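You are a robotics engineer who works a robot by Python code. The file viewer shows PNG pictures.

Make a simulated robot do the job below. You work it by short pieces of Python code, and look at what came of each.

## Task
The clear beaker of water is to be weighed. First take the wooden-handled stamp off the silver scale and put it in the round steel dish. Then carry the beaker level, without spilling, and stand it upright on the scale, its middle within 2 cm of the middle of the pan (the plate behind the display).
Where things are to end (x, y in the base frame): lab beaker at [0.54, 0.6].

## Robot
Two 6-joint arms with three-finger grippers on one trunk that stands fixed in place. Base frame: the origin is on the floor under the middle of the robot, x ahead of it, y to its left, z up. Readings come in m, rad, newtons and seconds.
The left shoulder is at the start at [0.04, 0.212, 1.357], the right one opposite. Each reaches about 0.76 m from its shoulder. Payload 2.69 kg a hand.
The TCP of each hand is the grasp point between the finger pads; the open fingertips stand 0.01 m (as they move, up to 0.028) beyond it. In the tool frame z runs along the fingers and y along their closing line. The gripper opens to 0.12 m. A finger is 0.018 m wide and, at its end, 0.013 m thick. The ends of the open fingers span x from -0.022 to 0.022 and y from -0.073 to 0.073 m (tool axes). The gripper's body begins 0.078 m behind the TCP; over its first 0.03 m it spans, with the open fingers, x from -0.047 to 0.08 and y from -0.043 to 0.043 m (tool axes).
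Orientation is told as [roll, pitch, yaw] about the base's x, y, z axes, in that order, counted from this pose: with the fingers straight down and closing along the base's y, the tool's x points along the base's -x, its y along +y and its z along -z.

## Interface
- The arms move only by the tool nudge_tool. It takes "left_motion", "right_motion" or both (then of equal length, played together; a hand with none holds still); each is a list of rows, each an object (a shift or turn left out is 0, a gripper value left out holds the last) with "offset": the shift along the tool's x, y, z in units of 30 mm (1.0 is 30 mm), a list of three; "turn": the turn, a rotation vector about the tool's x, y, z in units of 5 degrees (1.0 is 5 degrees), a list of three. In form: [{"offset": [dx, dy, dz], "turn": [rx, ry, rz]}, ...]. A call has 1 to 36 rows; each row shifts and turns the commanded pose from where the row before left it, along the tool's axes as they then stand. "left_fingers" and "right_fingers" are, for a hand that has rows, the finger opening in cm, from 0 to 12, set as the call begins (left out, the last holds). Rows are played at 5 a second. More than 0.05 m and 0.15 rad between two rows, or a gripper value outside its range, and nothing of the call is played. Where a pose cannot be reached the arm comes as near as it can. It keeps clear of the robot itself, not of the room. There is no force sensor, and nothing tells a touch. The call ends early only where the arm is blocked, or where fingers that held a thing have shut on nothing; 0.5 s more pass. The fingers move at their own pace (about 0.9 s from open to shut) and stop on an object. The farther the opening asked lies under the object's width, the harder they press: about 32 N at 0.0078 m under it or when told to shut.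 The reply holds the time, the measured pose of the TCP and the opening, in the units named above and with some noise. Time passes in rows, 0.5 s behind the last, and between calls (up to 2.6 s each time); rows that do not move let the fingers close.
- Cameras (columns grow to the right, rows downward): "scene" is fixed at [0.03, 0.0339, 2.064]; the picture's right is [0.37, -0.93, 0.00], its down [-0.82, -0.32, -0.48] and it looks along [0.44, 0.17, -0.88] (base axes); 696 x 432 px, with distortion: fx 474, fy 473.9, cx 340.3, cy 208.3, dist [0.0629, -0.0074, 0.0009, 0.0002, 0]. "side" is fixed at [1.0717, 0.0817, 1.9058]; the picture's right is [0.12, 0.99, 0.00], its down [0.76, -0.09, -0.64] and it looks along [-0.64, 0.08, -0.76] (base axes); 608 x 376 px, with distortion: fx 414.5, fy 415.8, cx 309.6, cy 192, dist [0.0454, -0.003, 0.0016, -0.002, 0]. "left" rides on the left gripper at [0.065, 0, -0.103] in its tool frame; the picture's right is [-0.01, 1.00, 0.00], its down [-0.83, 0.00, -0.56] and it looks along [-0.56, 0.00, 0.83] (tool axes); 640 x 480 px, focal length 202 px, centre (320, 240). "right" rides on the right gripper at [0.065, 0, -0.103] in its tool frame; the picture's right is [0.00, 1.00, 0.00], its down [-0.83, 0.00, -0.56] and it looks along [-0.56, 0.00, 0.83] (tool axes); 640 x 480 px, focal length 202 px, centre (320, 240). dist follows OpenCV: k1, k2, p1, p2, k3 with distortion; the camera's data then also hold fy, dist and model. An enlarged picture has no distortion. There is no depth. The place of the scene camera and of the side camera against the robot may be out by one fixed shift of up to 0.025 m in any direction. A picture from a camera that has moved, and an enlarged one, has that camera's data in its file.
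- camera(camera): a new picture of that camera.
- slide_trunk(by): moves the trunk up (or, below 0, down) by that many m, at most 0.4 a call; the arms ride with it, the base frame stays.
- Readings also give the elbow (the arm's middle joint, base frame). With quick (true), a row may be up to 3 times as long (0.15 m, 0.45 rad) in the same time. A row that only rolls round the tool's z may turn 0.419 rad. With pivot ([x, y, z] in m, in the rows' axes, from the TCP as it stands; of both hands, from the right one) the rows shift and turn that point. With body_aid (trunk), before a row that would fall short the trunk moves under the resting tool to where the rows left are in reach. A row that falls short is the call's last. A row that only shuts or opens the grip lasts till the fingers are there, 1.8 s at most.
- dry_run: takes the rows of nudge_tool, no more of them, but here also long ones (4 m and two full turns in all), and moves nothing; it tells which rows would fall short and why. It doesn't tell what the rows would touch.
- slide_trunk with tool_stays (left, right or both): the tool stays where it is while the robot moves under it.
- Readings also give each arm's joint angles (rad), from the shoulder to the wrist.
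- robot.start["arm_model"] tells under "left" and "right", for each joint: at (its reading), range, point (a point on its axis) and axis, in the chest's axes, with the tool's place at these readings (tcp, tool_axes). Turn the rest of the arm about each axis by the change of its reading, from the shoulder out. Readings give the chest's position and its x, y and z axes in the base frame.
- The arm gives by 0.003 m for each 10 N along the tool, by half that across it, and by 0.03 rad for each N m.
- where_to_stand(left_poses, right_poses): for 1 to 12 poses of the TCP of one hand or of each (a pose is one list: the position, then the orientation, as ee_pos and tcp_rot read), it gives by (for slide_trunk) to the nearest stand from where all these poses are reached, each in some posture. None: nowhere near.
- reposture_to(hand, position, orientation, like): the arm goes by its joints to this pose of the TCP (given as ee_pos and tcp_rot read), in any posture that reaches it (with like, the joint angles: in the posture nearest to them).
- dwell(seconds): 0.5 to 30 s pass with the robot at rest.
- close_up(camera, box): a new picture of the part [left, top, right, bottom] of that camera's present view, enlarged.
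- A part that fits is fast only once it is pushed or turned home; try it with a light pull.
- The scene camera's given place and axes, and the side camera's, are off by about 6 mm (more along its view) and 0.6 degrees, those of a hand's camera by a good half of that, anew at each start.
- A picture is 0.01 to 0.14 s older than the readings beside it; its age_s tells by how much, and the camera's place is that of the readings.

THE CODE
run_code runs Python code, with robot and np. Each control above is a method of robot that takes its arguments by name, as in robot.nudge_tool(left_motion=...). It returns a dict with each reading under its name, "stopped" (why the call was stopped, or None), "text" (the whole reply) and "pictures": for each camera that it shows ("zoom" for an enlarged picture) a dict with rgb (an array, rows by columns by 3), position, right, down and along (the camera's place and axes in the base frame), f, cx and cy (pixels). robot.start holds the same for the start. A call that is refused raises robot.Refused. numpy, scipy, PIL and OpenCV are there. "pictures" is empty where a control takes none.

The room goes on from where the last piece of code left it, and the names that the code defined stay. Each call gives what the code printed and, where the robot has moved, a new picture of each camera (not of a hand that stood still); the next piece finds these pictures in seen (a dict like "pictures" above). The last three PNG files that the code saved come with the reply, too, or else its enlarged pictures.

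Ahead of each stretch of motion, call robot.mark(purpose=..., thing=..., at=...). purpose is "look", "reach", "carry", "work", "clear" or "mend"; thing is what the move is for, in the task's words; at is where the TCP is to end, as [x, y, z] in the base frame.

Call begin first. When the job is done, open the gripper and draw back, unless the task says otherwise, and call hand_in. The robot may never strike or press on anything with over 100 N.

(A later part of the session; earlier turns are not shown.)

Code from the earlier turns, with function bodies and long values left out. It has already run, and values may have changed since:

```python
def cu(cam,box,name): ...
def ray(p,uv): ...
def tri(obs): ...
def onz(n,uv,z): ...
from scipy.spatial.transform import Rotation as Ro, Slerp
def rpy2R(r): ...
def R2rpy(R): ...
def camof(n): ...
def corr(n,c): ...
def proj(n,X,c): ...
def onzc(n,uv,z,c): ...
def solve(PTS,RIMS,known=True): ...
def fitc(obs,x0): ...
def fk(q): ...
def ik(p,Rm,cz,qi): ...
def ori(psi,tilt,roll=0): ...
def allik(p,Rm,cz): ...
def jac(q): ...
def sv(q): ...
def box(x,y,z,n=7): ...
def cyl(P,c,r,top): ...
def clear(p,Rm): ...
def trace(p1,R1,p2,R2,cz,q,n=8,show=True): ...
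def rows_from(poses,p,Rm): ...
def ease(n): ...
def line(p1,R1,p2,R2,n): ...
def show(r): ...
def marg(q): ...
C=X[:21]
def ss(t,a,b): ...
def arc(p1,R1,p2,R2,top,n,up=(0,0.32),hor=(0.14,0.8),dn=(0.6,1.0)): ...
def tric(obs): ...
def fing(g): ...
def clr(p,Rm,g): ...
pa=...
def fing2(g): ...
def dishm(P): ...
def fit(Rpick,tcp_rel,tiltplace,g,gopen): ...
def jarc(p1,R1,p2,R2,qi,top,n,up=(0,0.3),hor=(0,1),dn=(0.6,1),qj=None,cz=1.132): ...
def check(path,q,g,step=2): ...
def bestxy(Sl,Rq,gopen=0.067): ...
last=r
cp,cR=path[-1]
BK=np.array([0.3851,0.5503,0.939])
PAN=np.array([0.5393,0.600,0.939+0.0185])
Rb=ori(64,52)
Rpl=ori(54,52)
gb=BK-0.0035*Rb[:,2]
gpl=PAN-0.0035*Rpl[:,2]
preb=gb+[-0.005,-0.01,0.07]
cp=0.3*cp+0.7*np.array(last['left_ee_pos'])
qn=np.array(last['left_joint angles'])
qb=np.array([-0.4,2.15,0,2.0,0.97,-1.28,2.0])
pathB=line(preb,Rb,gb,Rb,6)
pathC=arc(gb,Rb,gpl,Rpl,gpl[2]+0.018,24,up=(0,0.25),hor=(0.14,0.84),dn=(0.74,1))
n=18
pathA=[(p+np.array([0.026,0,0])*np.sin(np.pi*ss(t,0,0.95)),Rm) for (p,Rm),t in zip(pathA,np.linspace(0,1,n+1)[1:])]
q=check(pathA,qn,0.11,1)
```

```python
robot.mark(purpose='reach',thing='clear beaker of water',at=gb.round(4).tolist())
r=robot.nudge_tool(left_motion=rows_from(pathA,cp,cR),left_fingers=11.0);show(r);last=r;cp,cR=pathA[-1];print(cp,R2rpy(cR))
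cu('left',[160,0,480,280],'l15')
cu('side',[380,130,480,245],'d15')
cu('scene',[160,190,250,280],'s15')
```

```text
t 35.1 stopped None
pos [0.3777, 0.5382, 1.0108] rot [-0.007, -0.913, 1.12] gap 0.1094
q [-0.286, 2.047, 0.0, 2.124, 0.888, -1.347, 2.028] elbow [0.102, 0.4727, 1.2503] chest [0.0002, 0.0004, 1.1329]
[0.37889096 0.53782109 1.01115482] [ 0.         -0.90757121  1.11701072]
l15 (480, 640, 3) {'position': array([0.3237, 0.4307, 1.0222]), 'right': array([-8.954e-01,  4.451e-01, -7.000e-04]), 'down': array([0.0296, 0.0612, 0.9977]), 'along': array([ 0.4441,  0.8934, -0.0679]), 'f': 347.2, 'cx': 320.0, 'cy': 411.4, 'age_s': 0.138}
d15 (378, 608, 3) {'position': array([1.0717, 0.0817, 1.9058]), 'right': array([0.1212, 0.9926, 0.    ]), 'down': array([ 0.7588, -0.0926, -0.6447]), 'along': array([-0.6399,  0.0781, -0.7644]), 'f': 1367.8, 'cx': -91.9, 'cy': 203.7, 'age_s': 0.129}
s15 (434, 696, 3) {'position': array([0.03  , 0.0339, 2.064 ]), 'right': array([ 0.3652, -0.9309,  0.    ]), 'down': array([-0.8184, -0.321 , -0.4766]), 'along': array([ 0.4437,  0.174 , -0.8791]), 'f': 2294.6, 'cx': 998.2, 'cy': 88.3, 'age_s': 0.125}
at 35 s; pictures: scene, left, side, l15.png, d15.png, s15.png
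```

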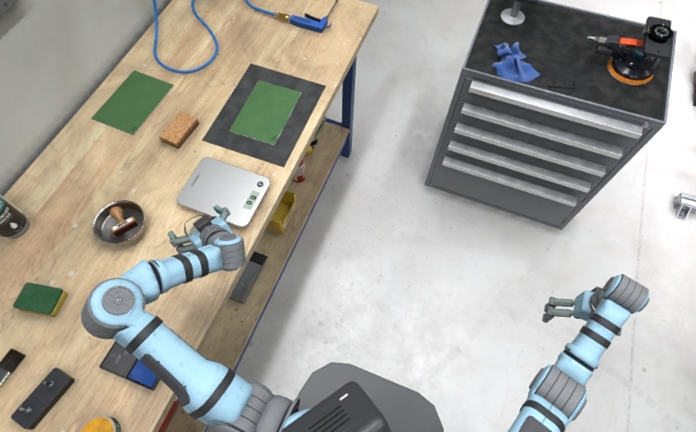

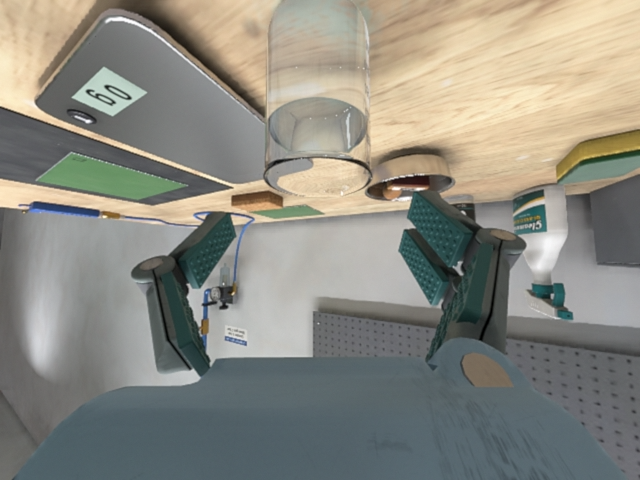

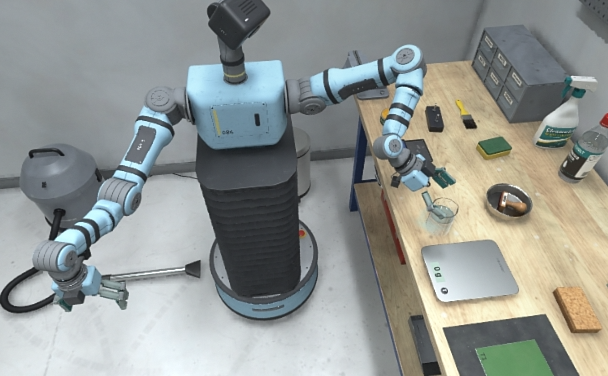

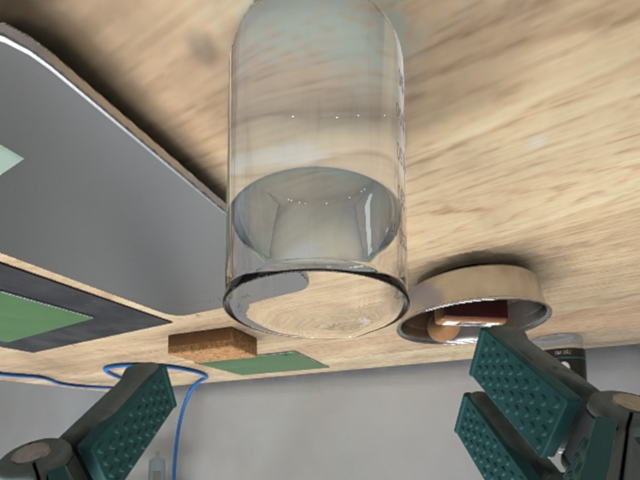

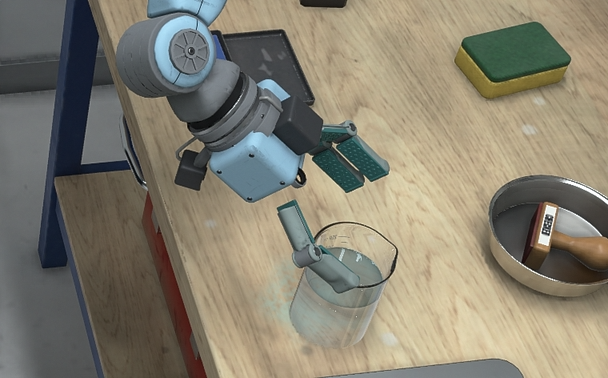

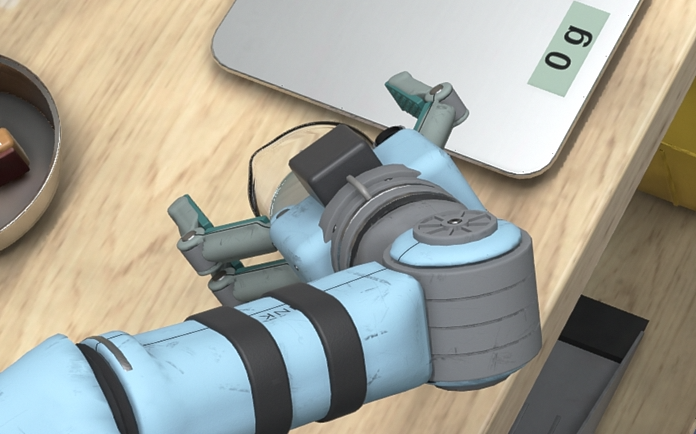

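```python
rim=fitc([('l15',[(224,303),(250,277),(315,268),(380,278),(409,303),(350,339),(290,338)]),('s14',[(300,76),(360,88),(402,150),(380,212),(330,246),(280,254),(225,228),(203,185)])],[0.385,0.55,0.975,0.035]);print(rim)
th=np.linspace(0,6.283,200);cir=lambda c,r,z:np.stack([c[0]+r*np.cos(th),c[1]+r*np.sin(th),z+0*th],1)
u=proj('l15',cir(BK,0.0346,0.9757),C);print(u.min(0),u.max(0))
u=proj('l15',cir(BK,0.034,0.94),C);print(u.min(0),u.max(0))
if np.linalg.norm(rim[0][:2]-BK[:2])<0.004:
    BK[:2]=0.5*(BK[:2]+rim[0][:2]);gb=BK-0.0035*Rb[:,2]
    cp=0.3*cp+0.7*np.array(last['left_ee_pos'])
    cR=Slerp([0,1],Ro.from_matrix([cR,rpy2R(last['left_tcp_rot'])]))(0.6).as_matrix()
    path=line(cp,cR,gb,Rb,6)
    robot.mark(purpose='reach',thing='clear beaker of water',at=gb.round(4).tolist())
    r=robot.nudge_tool(left_motion=rows_from(path,cp,cR));show(r);last=r;cp,cR=path[-1];print(cp)
    cu('left',[160,90,480,360],'l16')
    cu('side',[385,150,475,245],'d16')
```

```text
(array([0.384 , 0.5498, 0.977 , 0.035 ]), np.float64(0.0028))
[220.22639595 269.06206602] [404.09639973 337.28018983]
[223.93926823 154.55133236] [400.79138957 266.04256216]
t 36.7 stopped None
pos [0.3846, 0.5481, 0.9408] rot [0.005, -0.907, 1.112] gap 0.1094
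q [-0.59, 2.094, 0.0, 2.051, 0.737, -1.213, 2.26] elbow [0.1451, 0.464, 1.2376] chest [0.0001, 0.0004, 1.1329]
[0.38334096 0.54757109 0.94115482]
l16 (480, 640, 3) {'position': array([0.3306, 0.4401, 0.953 ]), 'right': array([-0.8964,  0.4433,  0.0041]), 'down': array([0.036 , 0.0635, 0.9973]), 'along': array([ 0.4419,  0.8941, -0.0729]), 'f': 360.1, 'cx': 320.0, 'cy': 266.7, 'age_s': 0.138}
d16 (378, 608, 3) {'position': array([1.0717, 0.0817, 1.9058]), 'right': array([0.1212, 0.9926, 0.    ]), 'down': array([ 0.7588, -0.0926, -0.6447]), 'along': array([-0.6399,  0.0781, -0.7644]), 'f': 1655.8, 'cx': -175.2, 'cy': 167.0, 'age_s': 0.129}
at 37 s; pictures: scene, left, side, l16.png, d16.png
```

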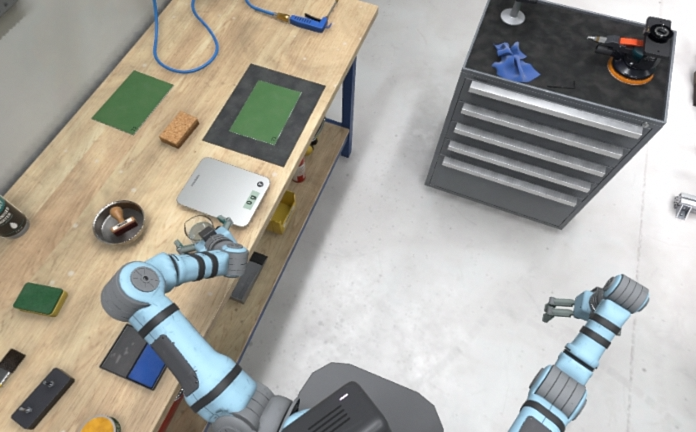

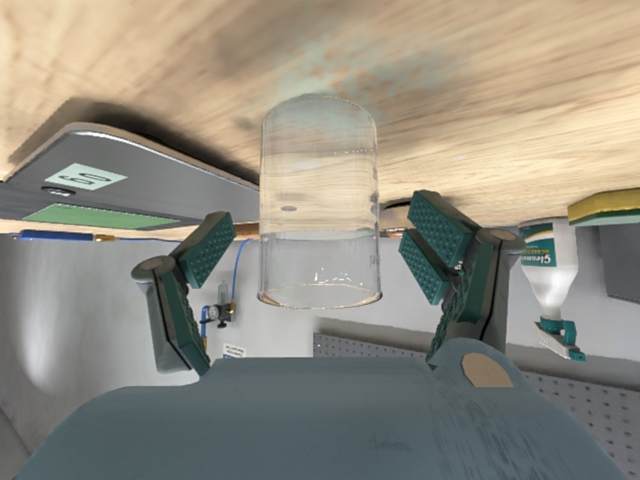

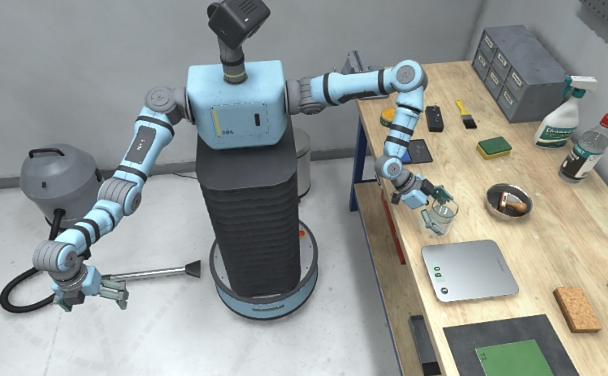

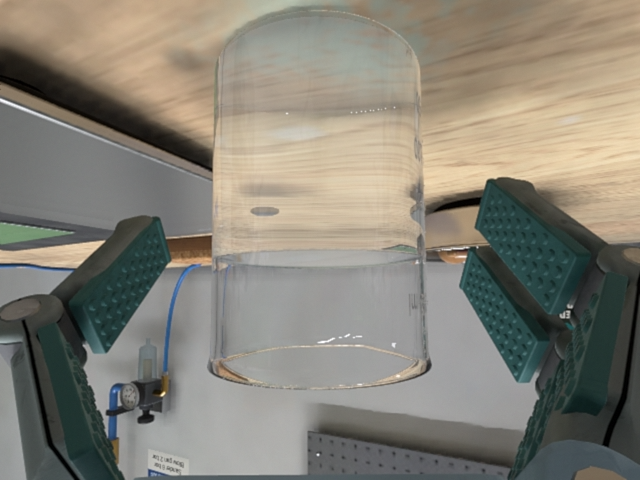

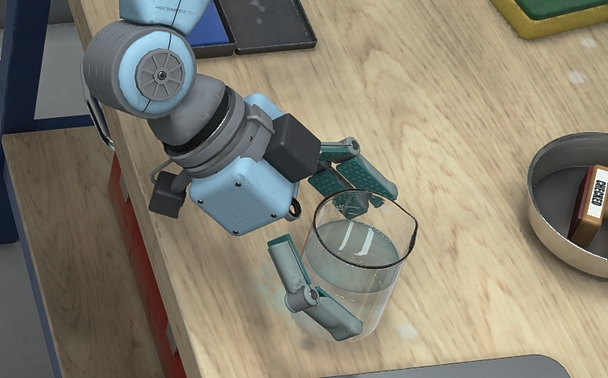

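```python
robot.mark(purpose='reach',thing='clear beaker of water',at=gb.round(4).tolist())
prev=last
r=robot.nudge_tool(left_motion=[{}],left_fingers=6.0);show(r);last=r
cu('left',[160,90,480,360],'l17')
cu('side',[385,150,475,245],'d17')
```

```text
t 37.6 stopped None
pos [0.3837, 0.548, 0.9415] rot [0.005, -0.907, 1.112] gap 0.0692
q [-0.585, 2.091, 0.0, 2.051, 0.738, -1.215, 2.251] elbow [0.1437, 0.4652, 1.2374] chest [0.0001, 0.0002, 1.133]
l17 (480, 640, 3) {'position': array([0.3301, 0.4405, 0.9537]), 'right': array([-0.8968,  0.4426,  0.0052]), 'down': array([0.0377, 0.0644, 0.9972]), 'along': array([ 0.441 ,  0.8944, -0.0744]), 'f': 360.1, 'cx': 320.0, 'cy': 266.7, 'age_s': 0.138}
d17 (378, 608, 3) {'position': array([1.0717, 0.0817, 1.9058]), 'right': array([0.1212, 0.9926, 0.    ]), 'down': array([ 0.7588, -0.0926, -0.6447]), 'along': array([-0.6399,  0.0781, -0.7644]), 'f': 1655.8, 'cx': -175.2, 'cy': 167.0, 'age_s': 0.129}
at 38 s; pictures: scene, left, side, l17.png, d17.png
```

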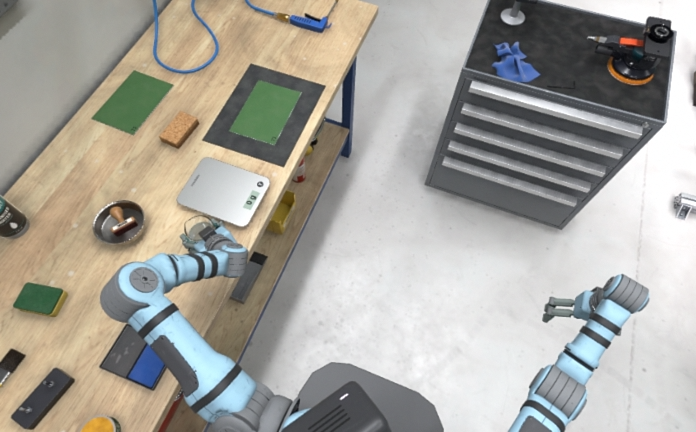

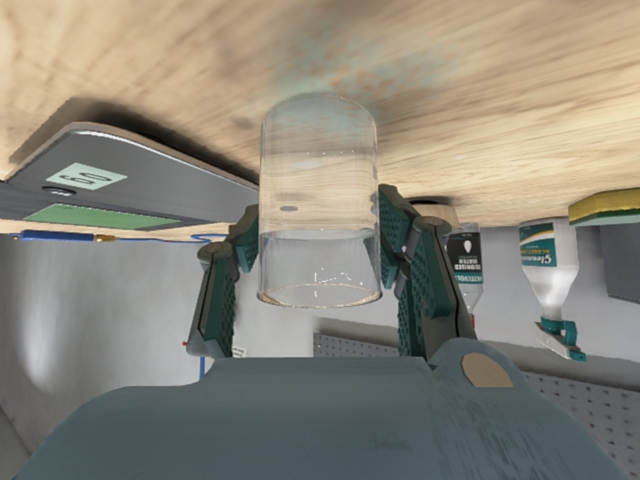

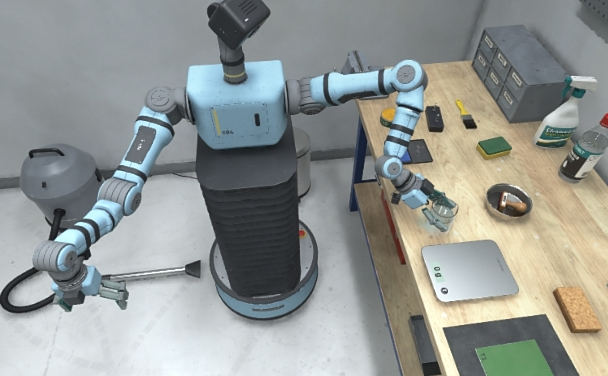

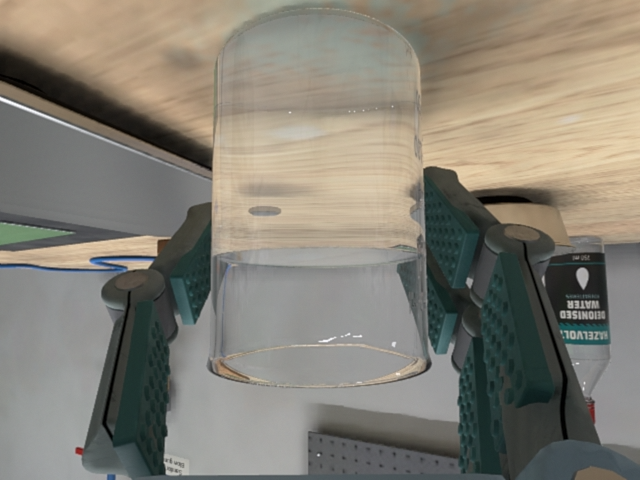

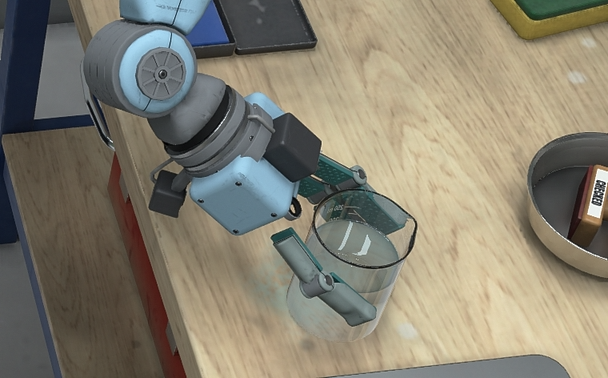

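```python
g0=np.array([0.3840,0.5480,0.9412]);cp=g0.copy()
rel=cR.T@(BK-g0)
Rpl=Ro.from_euler('z',-10,degrees=True).as_matrix()@cR
gpl=np.array([0.5393,0.600,BK[2]+0.0185])-Rpl@rel
path=line(cp,cR,cp+[0.006,0.002,0.036],cR,6)
robot.mark(purpose='carry',thing='clear beaker of water',at=gpl.round(4).tolist())
r=robot.nudge_tool(left_motion=rows_from(path,cp,cR));show(r);last=r;cp,cR=path[-1];print(cp,gpl)
cu('left',[160,90,480,360],'l18')
cu('side',[385,150,475,245],'d18')
```

```text
t 39.1 stopped None
pos [0.3916, 0.5497, 0.977] rot [0.003, -0.905, 1.112] gap 0.0692
q [-0.459, 2.094, 0.0, 2.037, 0.838, -1.227, 2.122] elbow [0.1281, 0.4666, 1.252] chest [0.0004, 0.0005, 1.1329]
[0.39   0.55   0.9772] [0.53840238 0.59807665 0.9597    ]
l18 (480, 640, 3) {'position': array([0.337 , 0.443 , 0.9893]), 'right': array([-0.8962,  0.4437,  0.005 ]), 'down': array([0.0384, 0.0663, 0.9971]), 'along': array([ 0.442 ,  0.8937, -0.0764]), 'f': 360.1, 'cx': 320.0, 'cy': 266.7, 'age_s': 0.138}
d18 (378, 608, 3) {'position': array([1.0717, 0.0817, 1.9058]), 'right': array([0.1212, 0.9926, 0.    ]), 'down': array([ 0.7588, -0.0926, -0.6447]), 'along': array([-0.6399,  0.0781, -0.7644]), 'f': 1655.8, 'cx': -175.2, 'cy': 167.0, 'age_s': 0.129}
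at 39 s; pictures: scene, left, side, l18.png, d18.png
```

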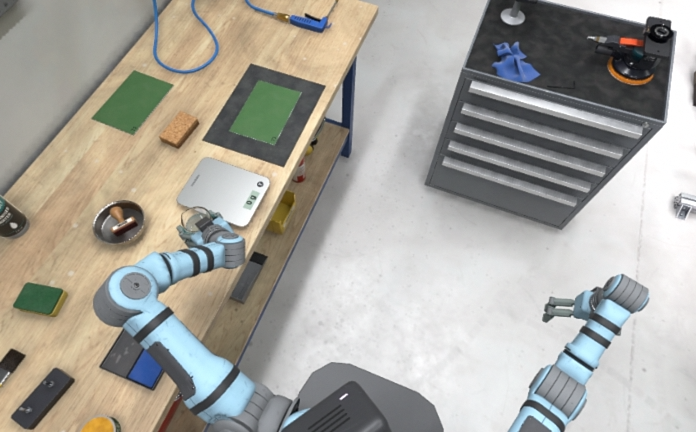

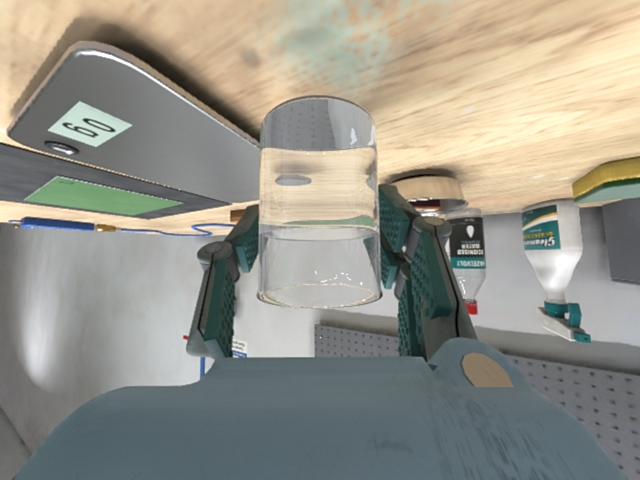

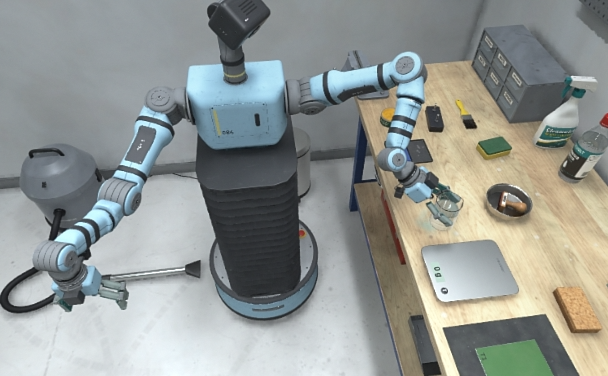

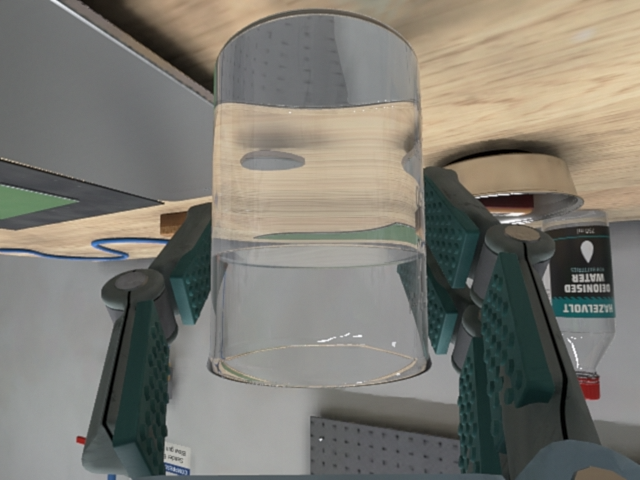

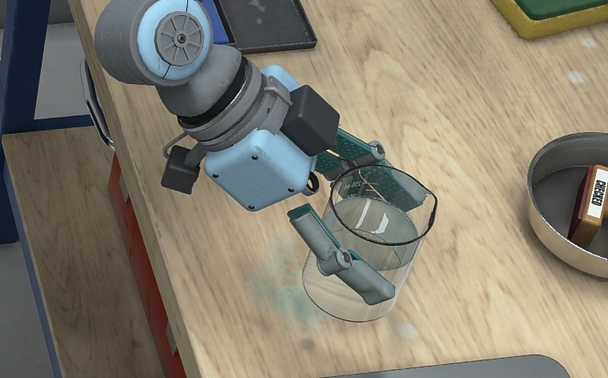

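```python
cp=0.5*cp+0.5*np.array(last['left_ee_pos'])
path=arc(cp,cR,gpl,Rpl,cp[2]+0.002,21,up=(0,0.2),hor=(0,0.78),dn=(0.64,1))
d=robot.dry_run(left_motion=rows_from(path,cp,cR));print(d['text'])
if 'every row' in d['text']:
    robot.mark(purpose='carry',thing='clear beaker of water',at=gpl.round(4).tolist())
    r=robot.nudge_tool(left_motion=rows_from(path,cp,cR));show(r);last=r;cp,cR=path[-1];print(cp,R2rpy(cR))
    cu('left',[160,70,480,340],'l19')
    cu('side',[410,195,530,310],'d19')
    cu('scene',[165,145,285,250],'s19')
```

```text
every row is in reach
t 44.2 stopped None
pos [0.538, 0.5983, 0.9593] rot [0.004, -0.902, 0.937] gap 0.0692
q [-0.988, 2.473, 0.0, 1.246, 1.243, -0.52, 1.871] elbow [0.2467, 0.3954, 1.2345] chest [0.0007, 0.0011, 1.1313]
[0.53840238 0.59807665 0.9597    ] [ 3.88578059e-16 -9.07571211e-01  9.42477796e-01]
l19 (480, 640, 3) {'position': array([0.4658, 0.4999, 0.9729]), 'right': array([-0.8063,  0.5915,  0.0064]), 'down': array([0.051 , 0.0587, 0.997 ]), 'along': array([ 0.5893,  0.8042, -0.0775]), 'f': 360.1, 'cx': 320.0, 'cy': 302.2, 'age_s': 0.139}
d19 (378, 608, 3) {'position': array([1.0717, 0.0817, 1.9058]), 'right': array([0.1212, 0.9926, 0.    ]), 'down': array([ 0.7588, -0.0926, -0.6447]), 'along': array([-0.6399,  0.0781, -0.7644]), 'f': 1371.7, 'cx': -222.7, 'cy': -9.2, 'age_s': 0.13}
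s19 (434, 696, 3) {'position': array([0.03  , 0.0339, 2.064 ]), 'right': array([ 0.3652, -0.9309,  0.    ]), 'down': array([-0.8184, -0.321 , -0.4766]), 'along': array([ 0.4437,  0.174 , -0.8791]), 'f': 1962.7, 'cx': 822.2, 'cy': 261.5, 'age_s': 0.127}
at 44 s; pictures: scene, left, side, l19.png, d19.png, s19.png
```

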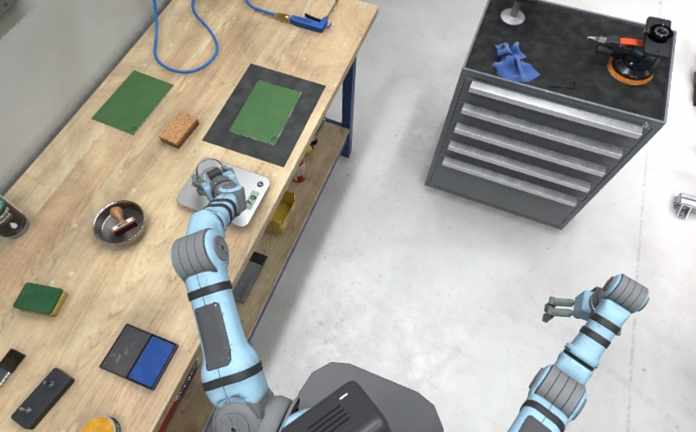

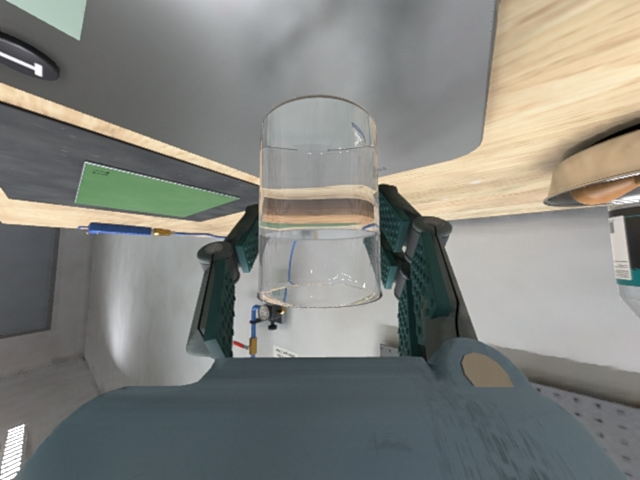

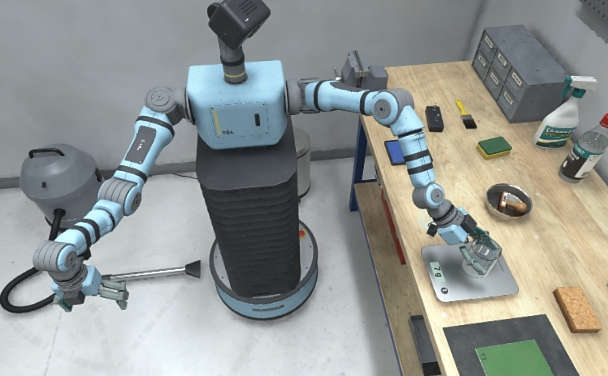

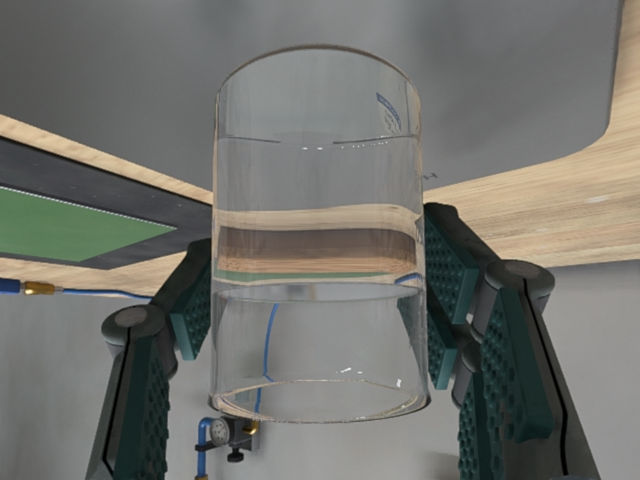

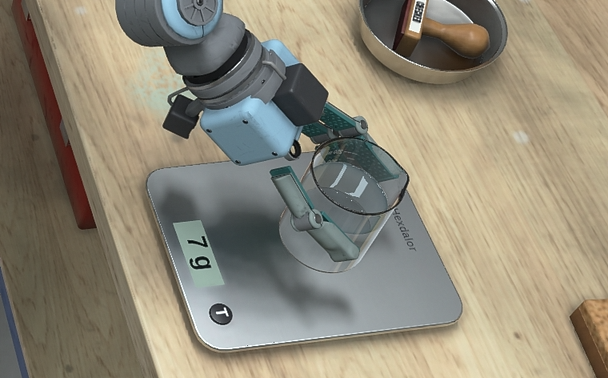

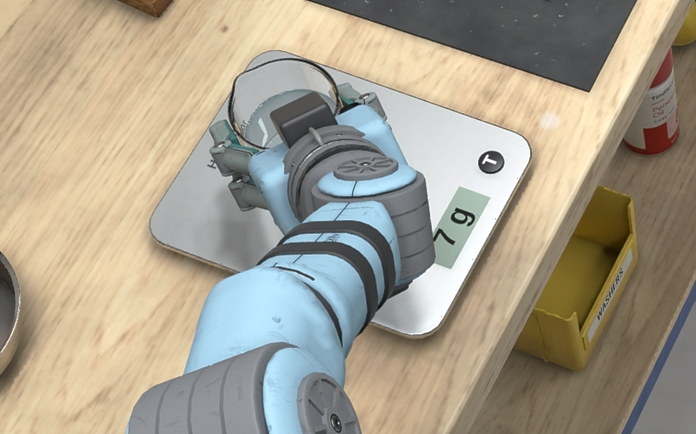

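```python
hd=np.array([np.cos(np.radians(54)),np.sin(np.radians(54)),0])
p1=cp+[0,0,-0.0007];end=cp-0.085*hd+[0,0,0.125]
path=[(p1,cR)]*4+line(p1,cR,end,cR,9)
d=robot.dry_run(left_motion=rows_from(path,cp,cR));print(d['text'])
if 'every row' in d['text']:
    robot.mark(purpose='clear',thing='clear beaker of water',at=end.round(4).tolist())
    r=robot.nudge_tool(left_motion=rows_from(path,cp,cR),left_fingers=11.0);show(r);last=r;cp,cR=path[-1]
    cu('left',[170,0,470,220],'l20')
    cu('side',[410,175,545,310],'d20')
    cu('scene',[85,140,280,260],'s20')
```

```text
every row is in reach
t 47.8 stopped None
pos [0.4857, 0.5286, 1.0853] rot [0.003, -0.905, 0.939] gap 0.1104
q [-0.456, 2.492, 0.0, 1.691, 1.312, -0.836, 1.759] elbow [0.1681, 0.3896, 1.3308] chest [0.0003, 0.0006, 1.1313]
l20 (480, 640, 3) {'position': array([0.4131, 0.4306, 1.0977]), 'right': array([-0.8053,  0.5928,  0.0031]), 'down': array([0.0472, 0.059 , 0.9972]), 'along': array([ 0.5909,  0.8032, -0.0756]), 'f': 432.1, 'cx': 320.0, 'cy': 512.0, 'age_s': 0.123}
d20 (378, 608, 3) {'position': array([1.0717, 0.0817, 1.9058]), 'right': array([0.1212, 0.9926, 0.    ]), 'down': array([ 0.7588, -0.0926, -0.6447]), 'along': array([-0.6399,  0.0781, -0.7644]), 'f': 1169.3, 'cx': -165.5, 'cy': 47.8, 'age_s': 0.114}
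s20 (434, 696, 3) {'position': array([0.03  , 0.0339, 2.064 ]), 'right': array([ 0.3652, -0.9309,  0.    ]), 'down': array([-0.8184, -0.321 , -0.4766]), 'along': array([ 0.4437,  0.174 , -0.8791]), 'f': 1718.2, 'cx': 912.0, 'cy': 247.0, 'age_s': 0.111}
at 48 s; pictures: scene, left, side, l20.png, d20.png, s20.png
```

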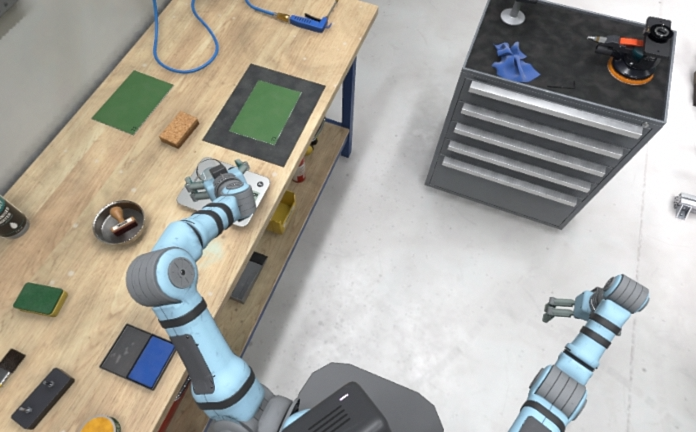

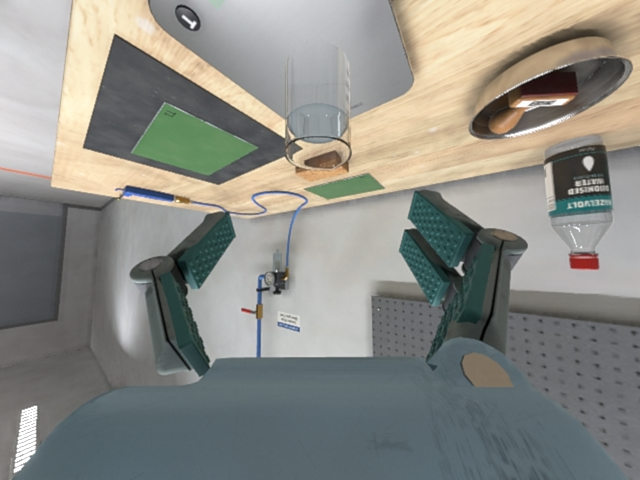

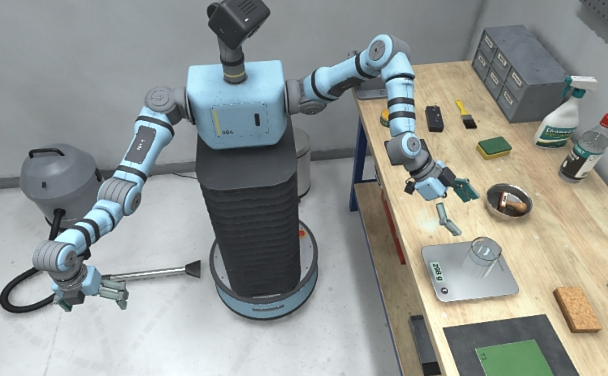

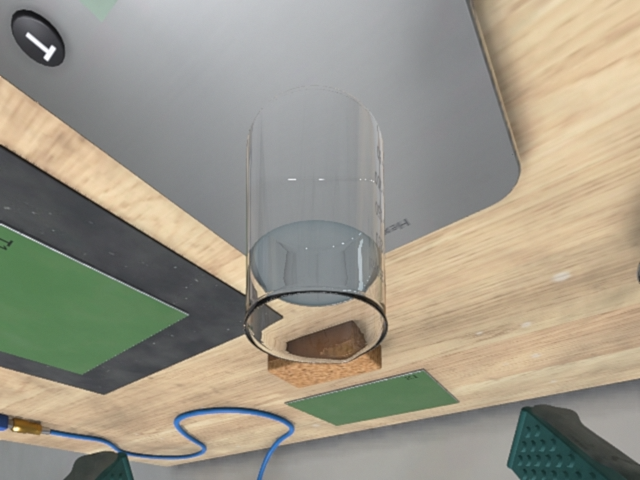

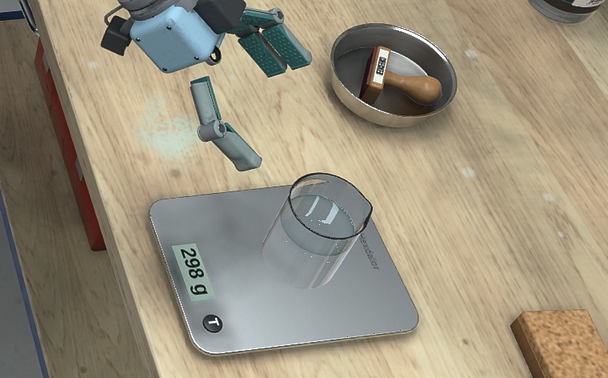

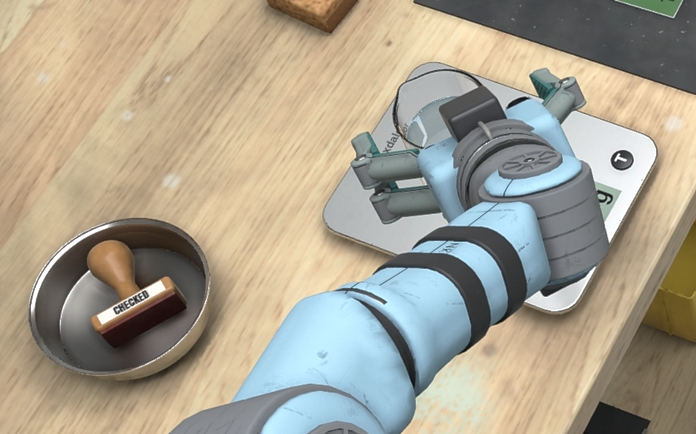

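```python
rim=fitc([('l20',[(246,322),(270,298),(315,290),(360,297),(386,325),(360,353),(275,354)]),('d20',[(290,197),(298,179),(320,174),(302,223),(335,238),(358,233)])],[0.54,0.6,0.995,0.035]);print('rim',rim,'off',np.linalg.norm(rim[0][:2]-[0.54,0.6]))
w=fitc([('l20',[(251,258),(275,229),(315,220),(355,229),(381,262),(320,306)]),('d20',[(281,218),(292,200),(295,243),(325,257),(355,240)])],[0.54,0.6,0.963,0.033]);print('water',w,'freeboard',rim[0][2]-w[0][2])
```

```text
rim (array([0.5371, 0.5986, 0.9929, 0.0342]), np.float64(0.0009)) off 0.003220248437620917
water (array([0.5381, 0.5998, 0.96  , 0.0329]), np.float64(0.0009)) freeboard 0.03290000000000004
at 48 s; pictures: none, as the robot has not moved
```

Request:
hand_in()

```text
Handed in.
```

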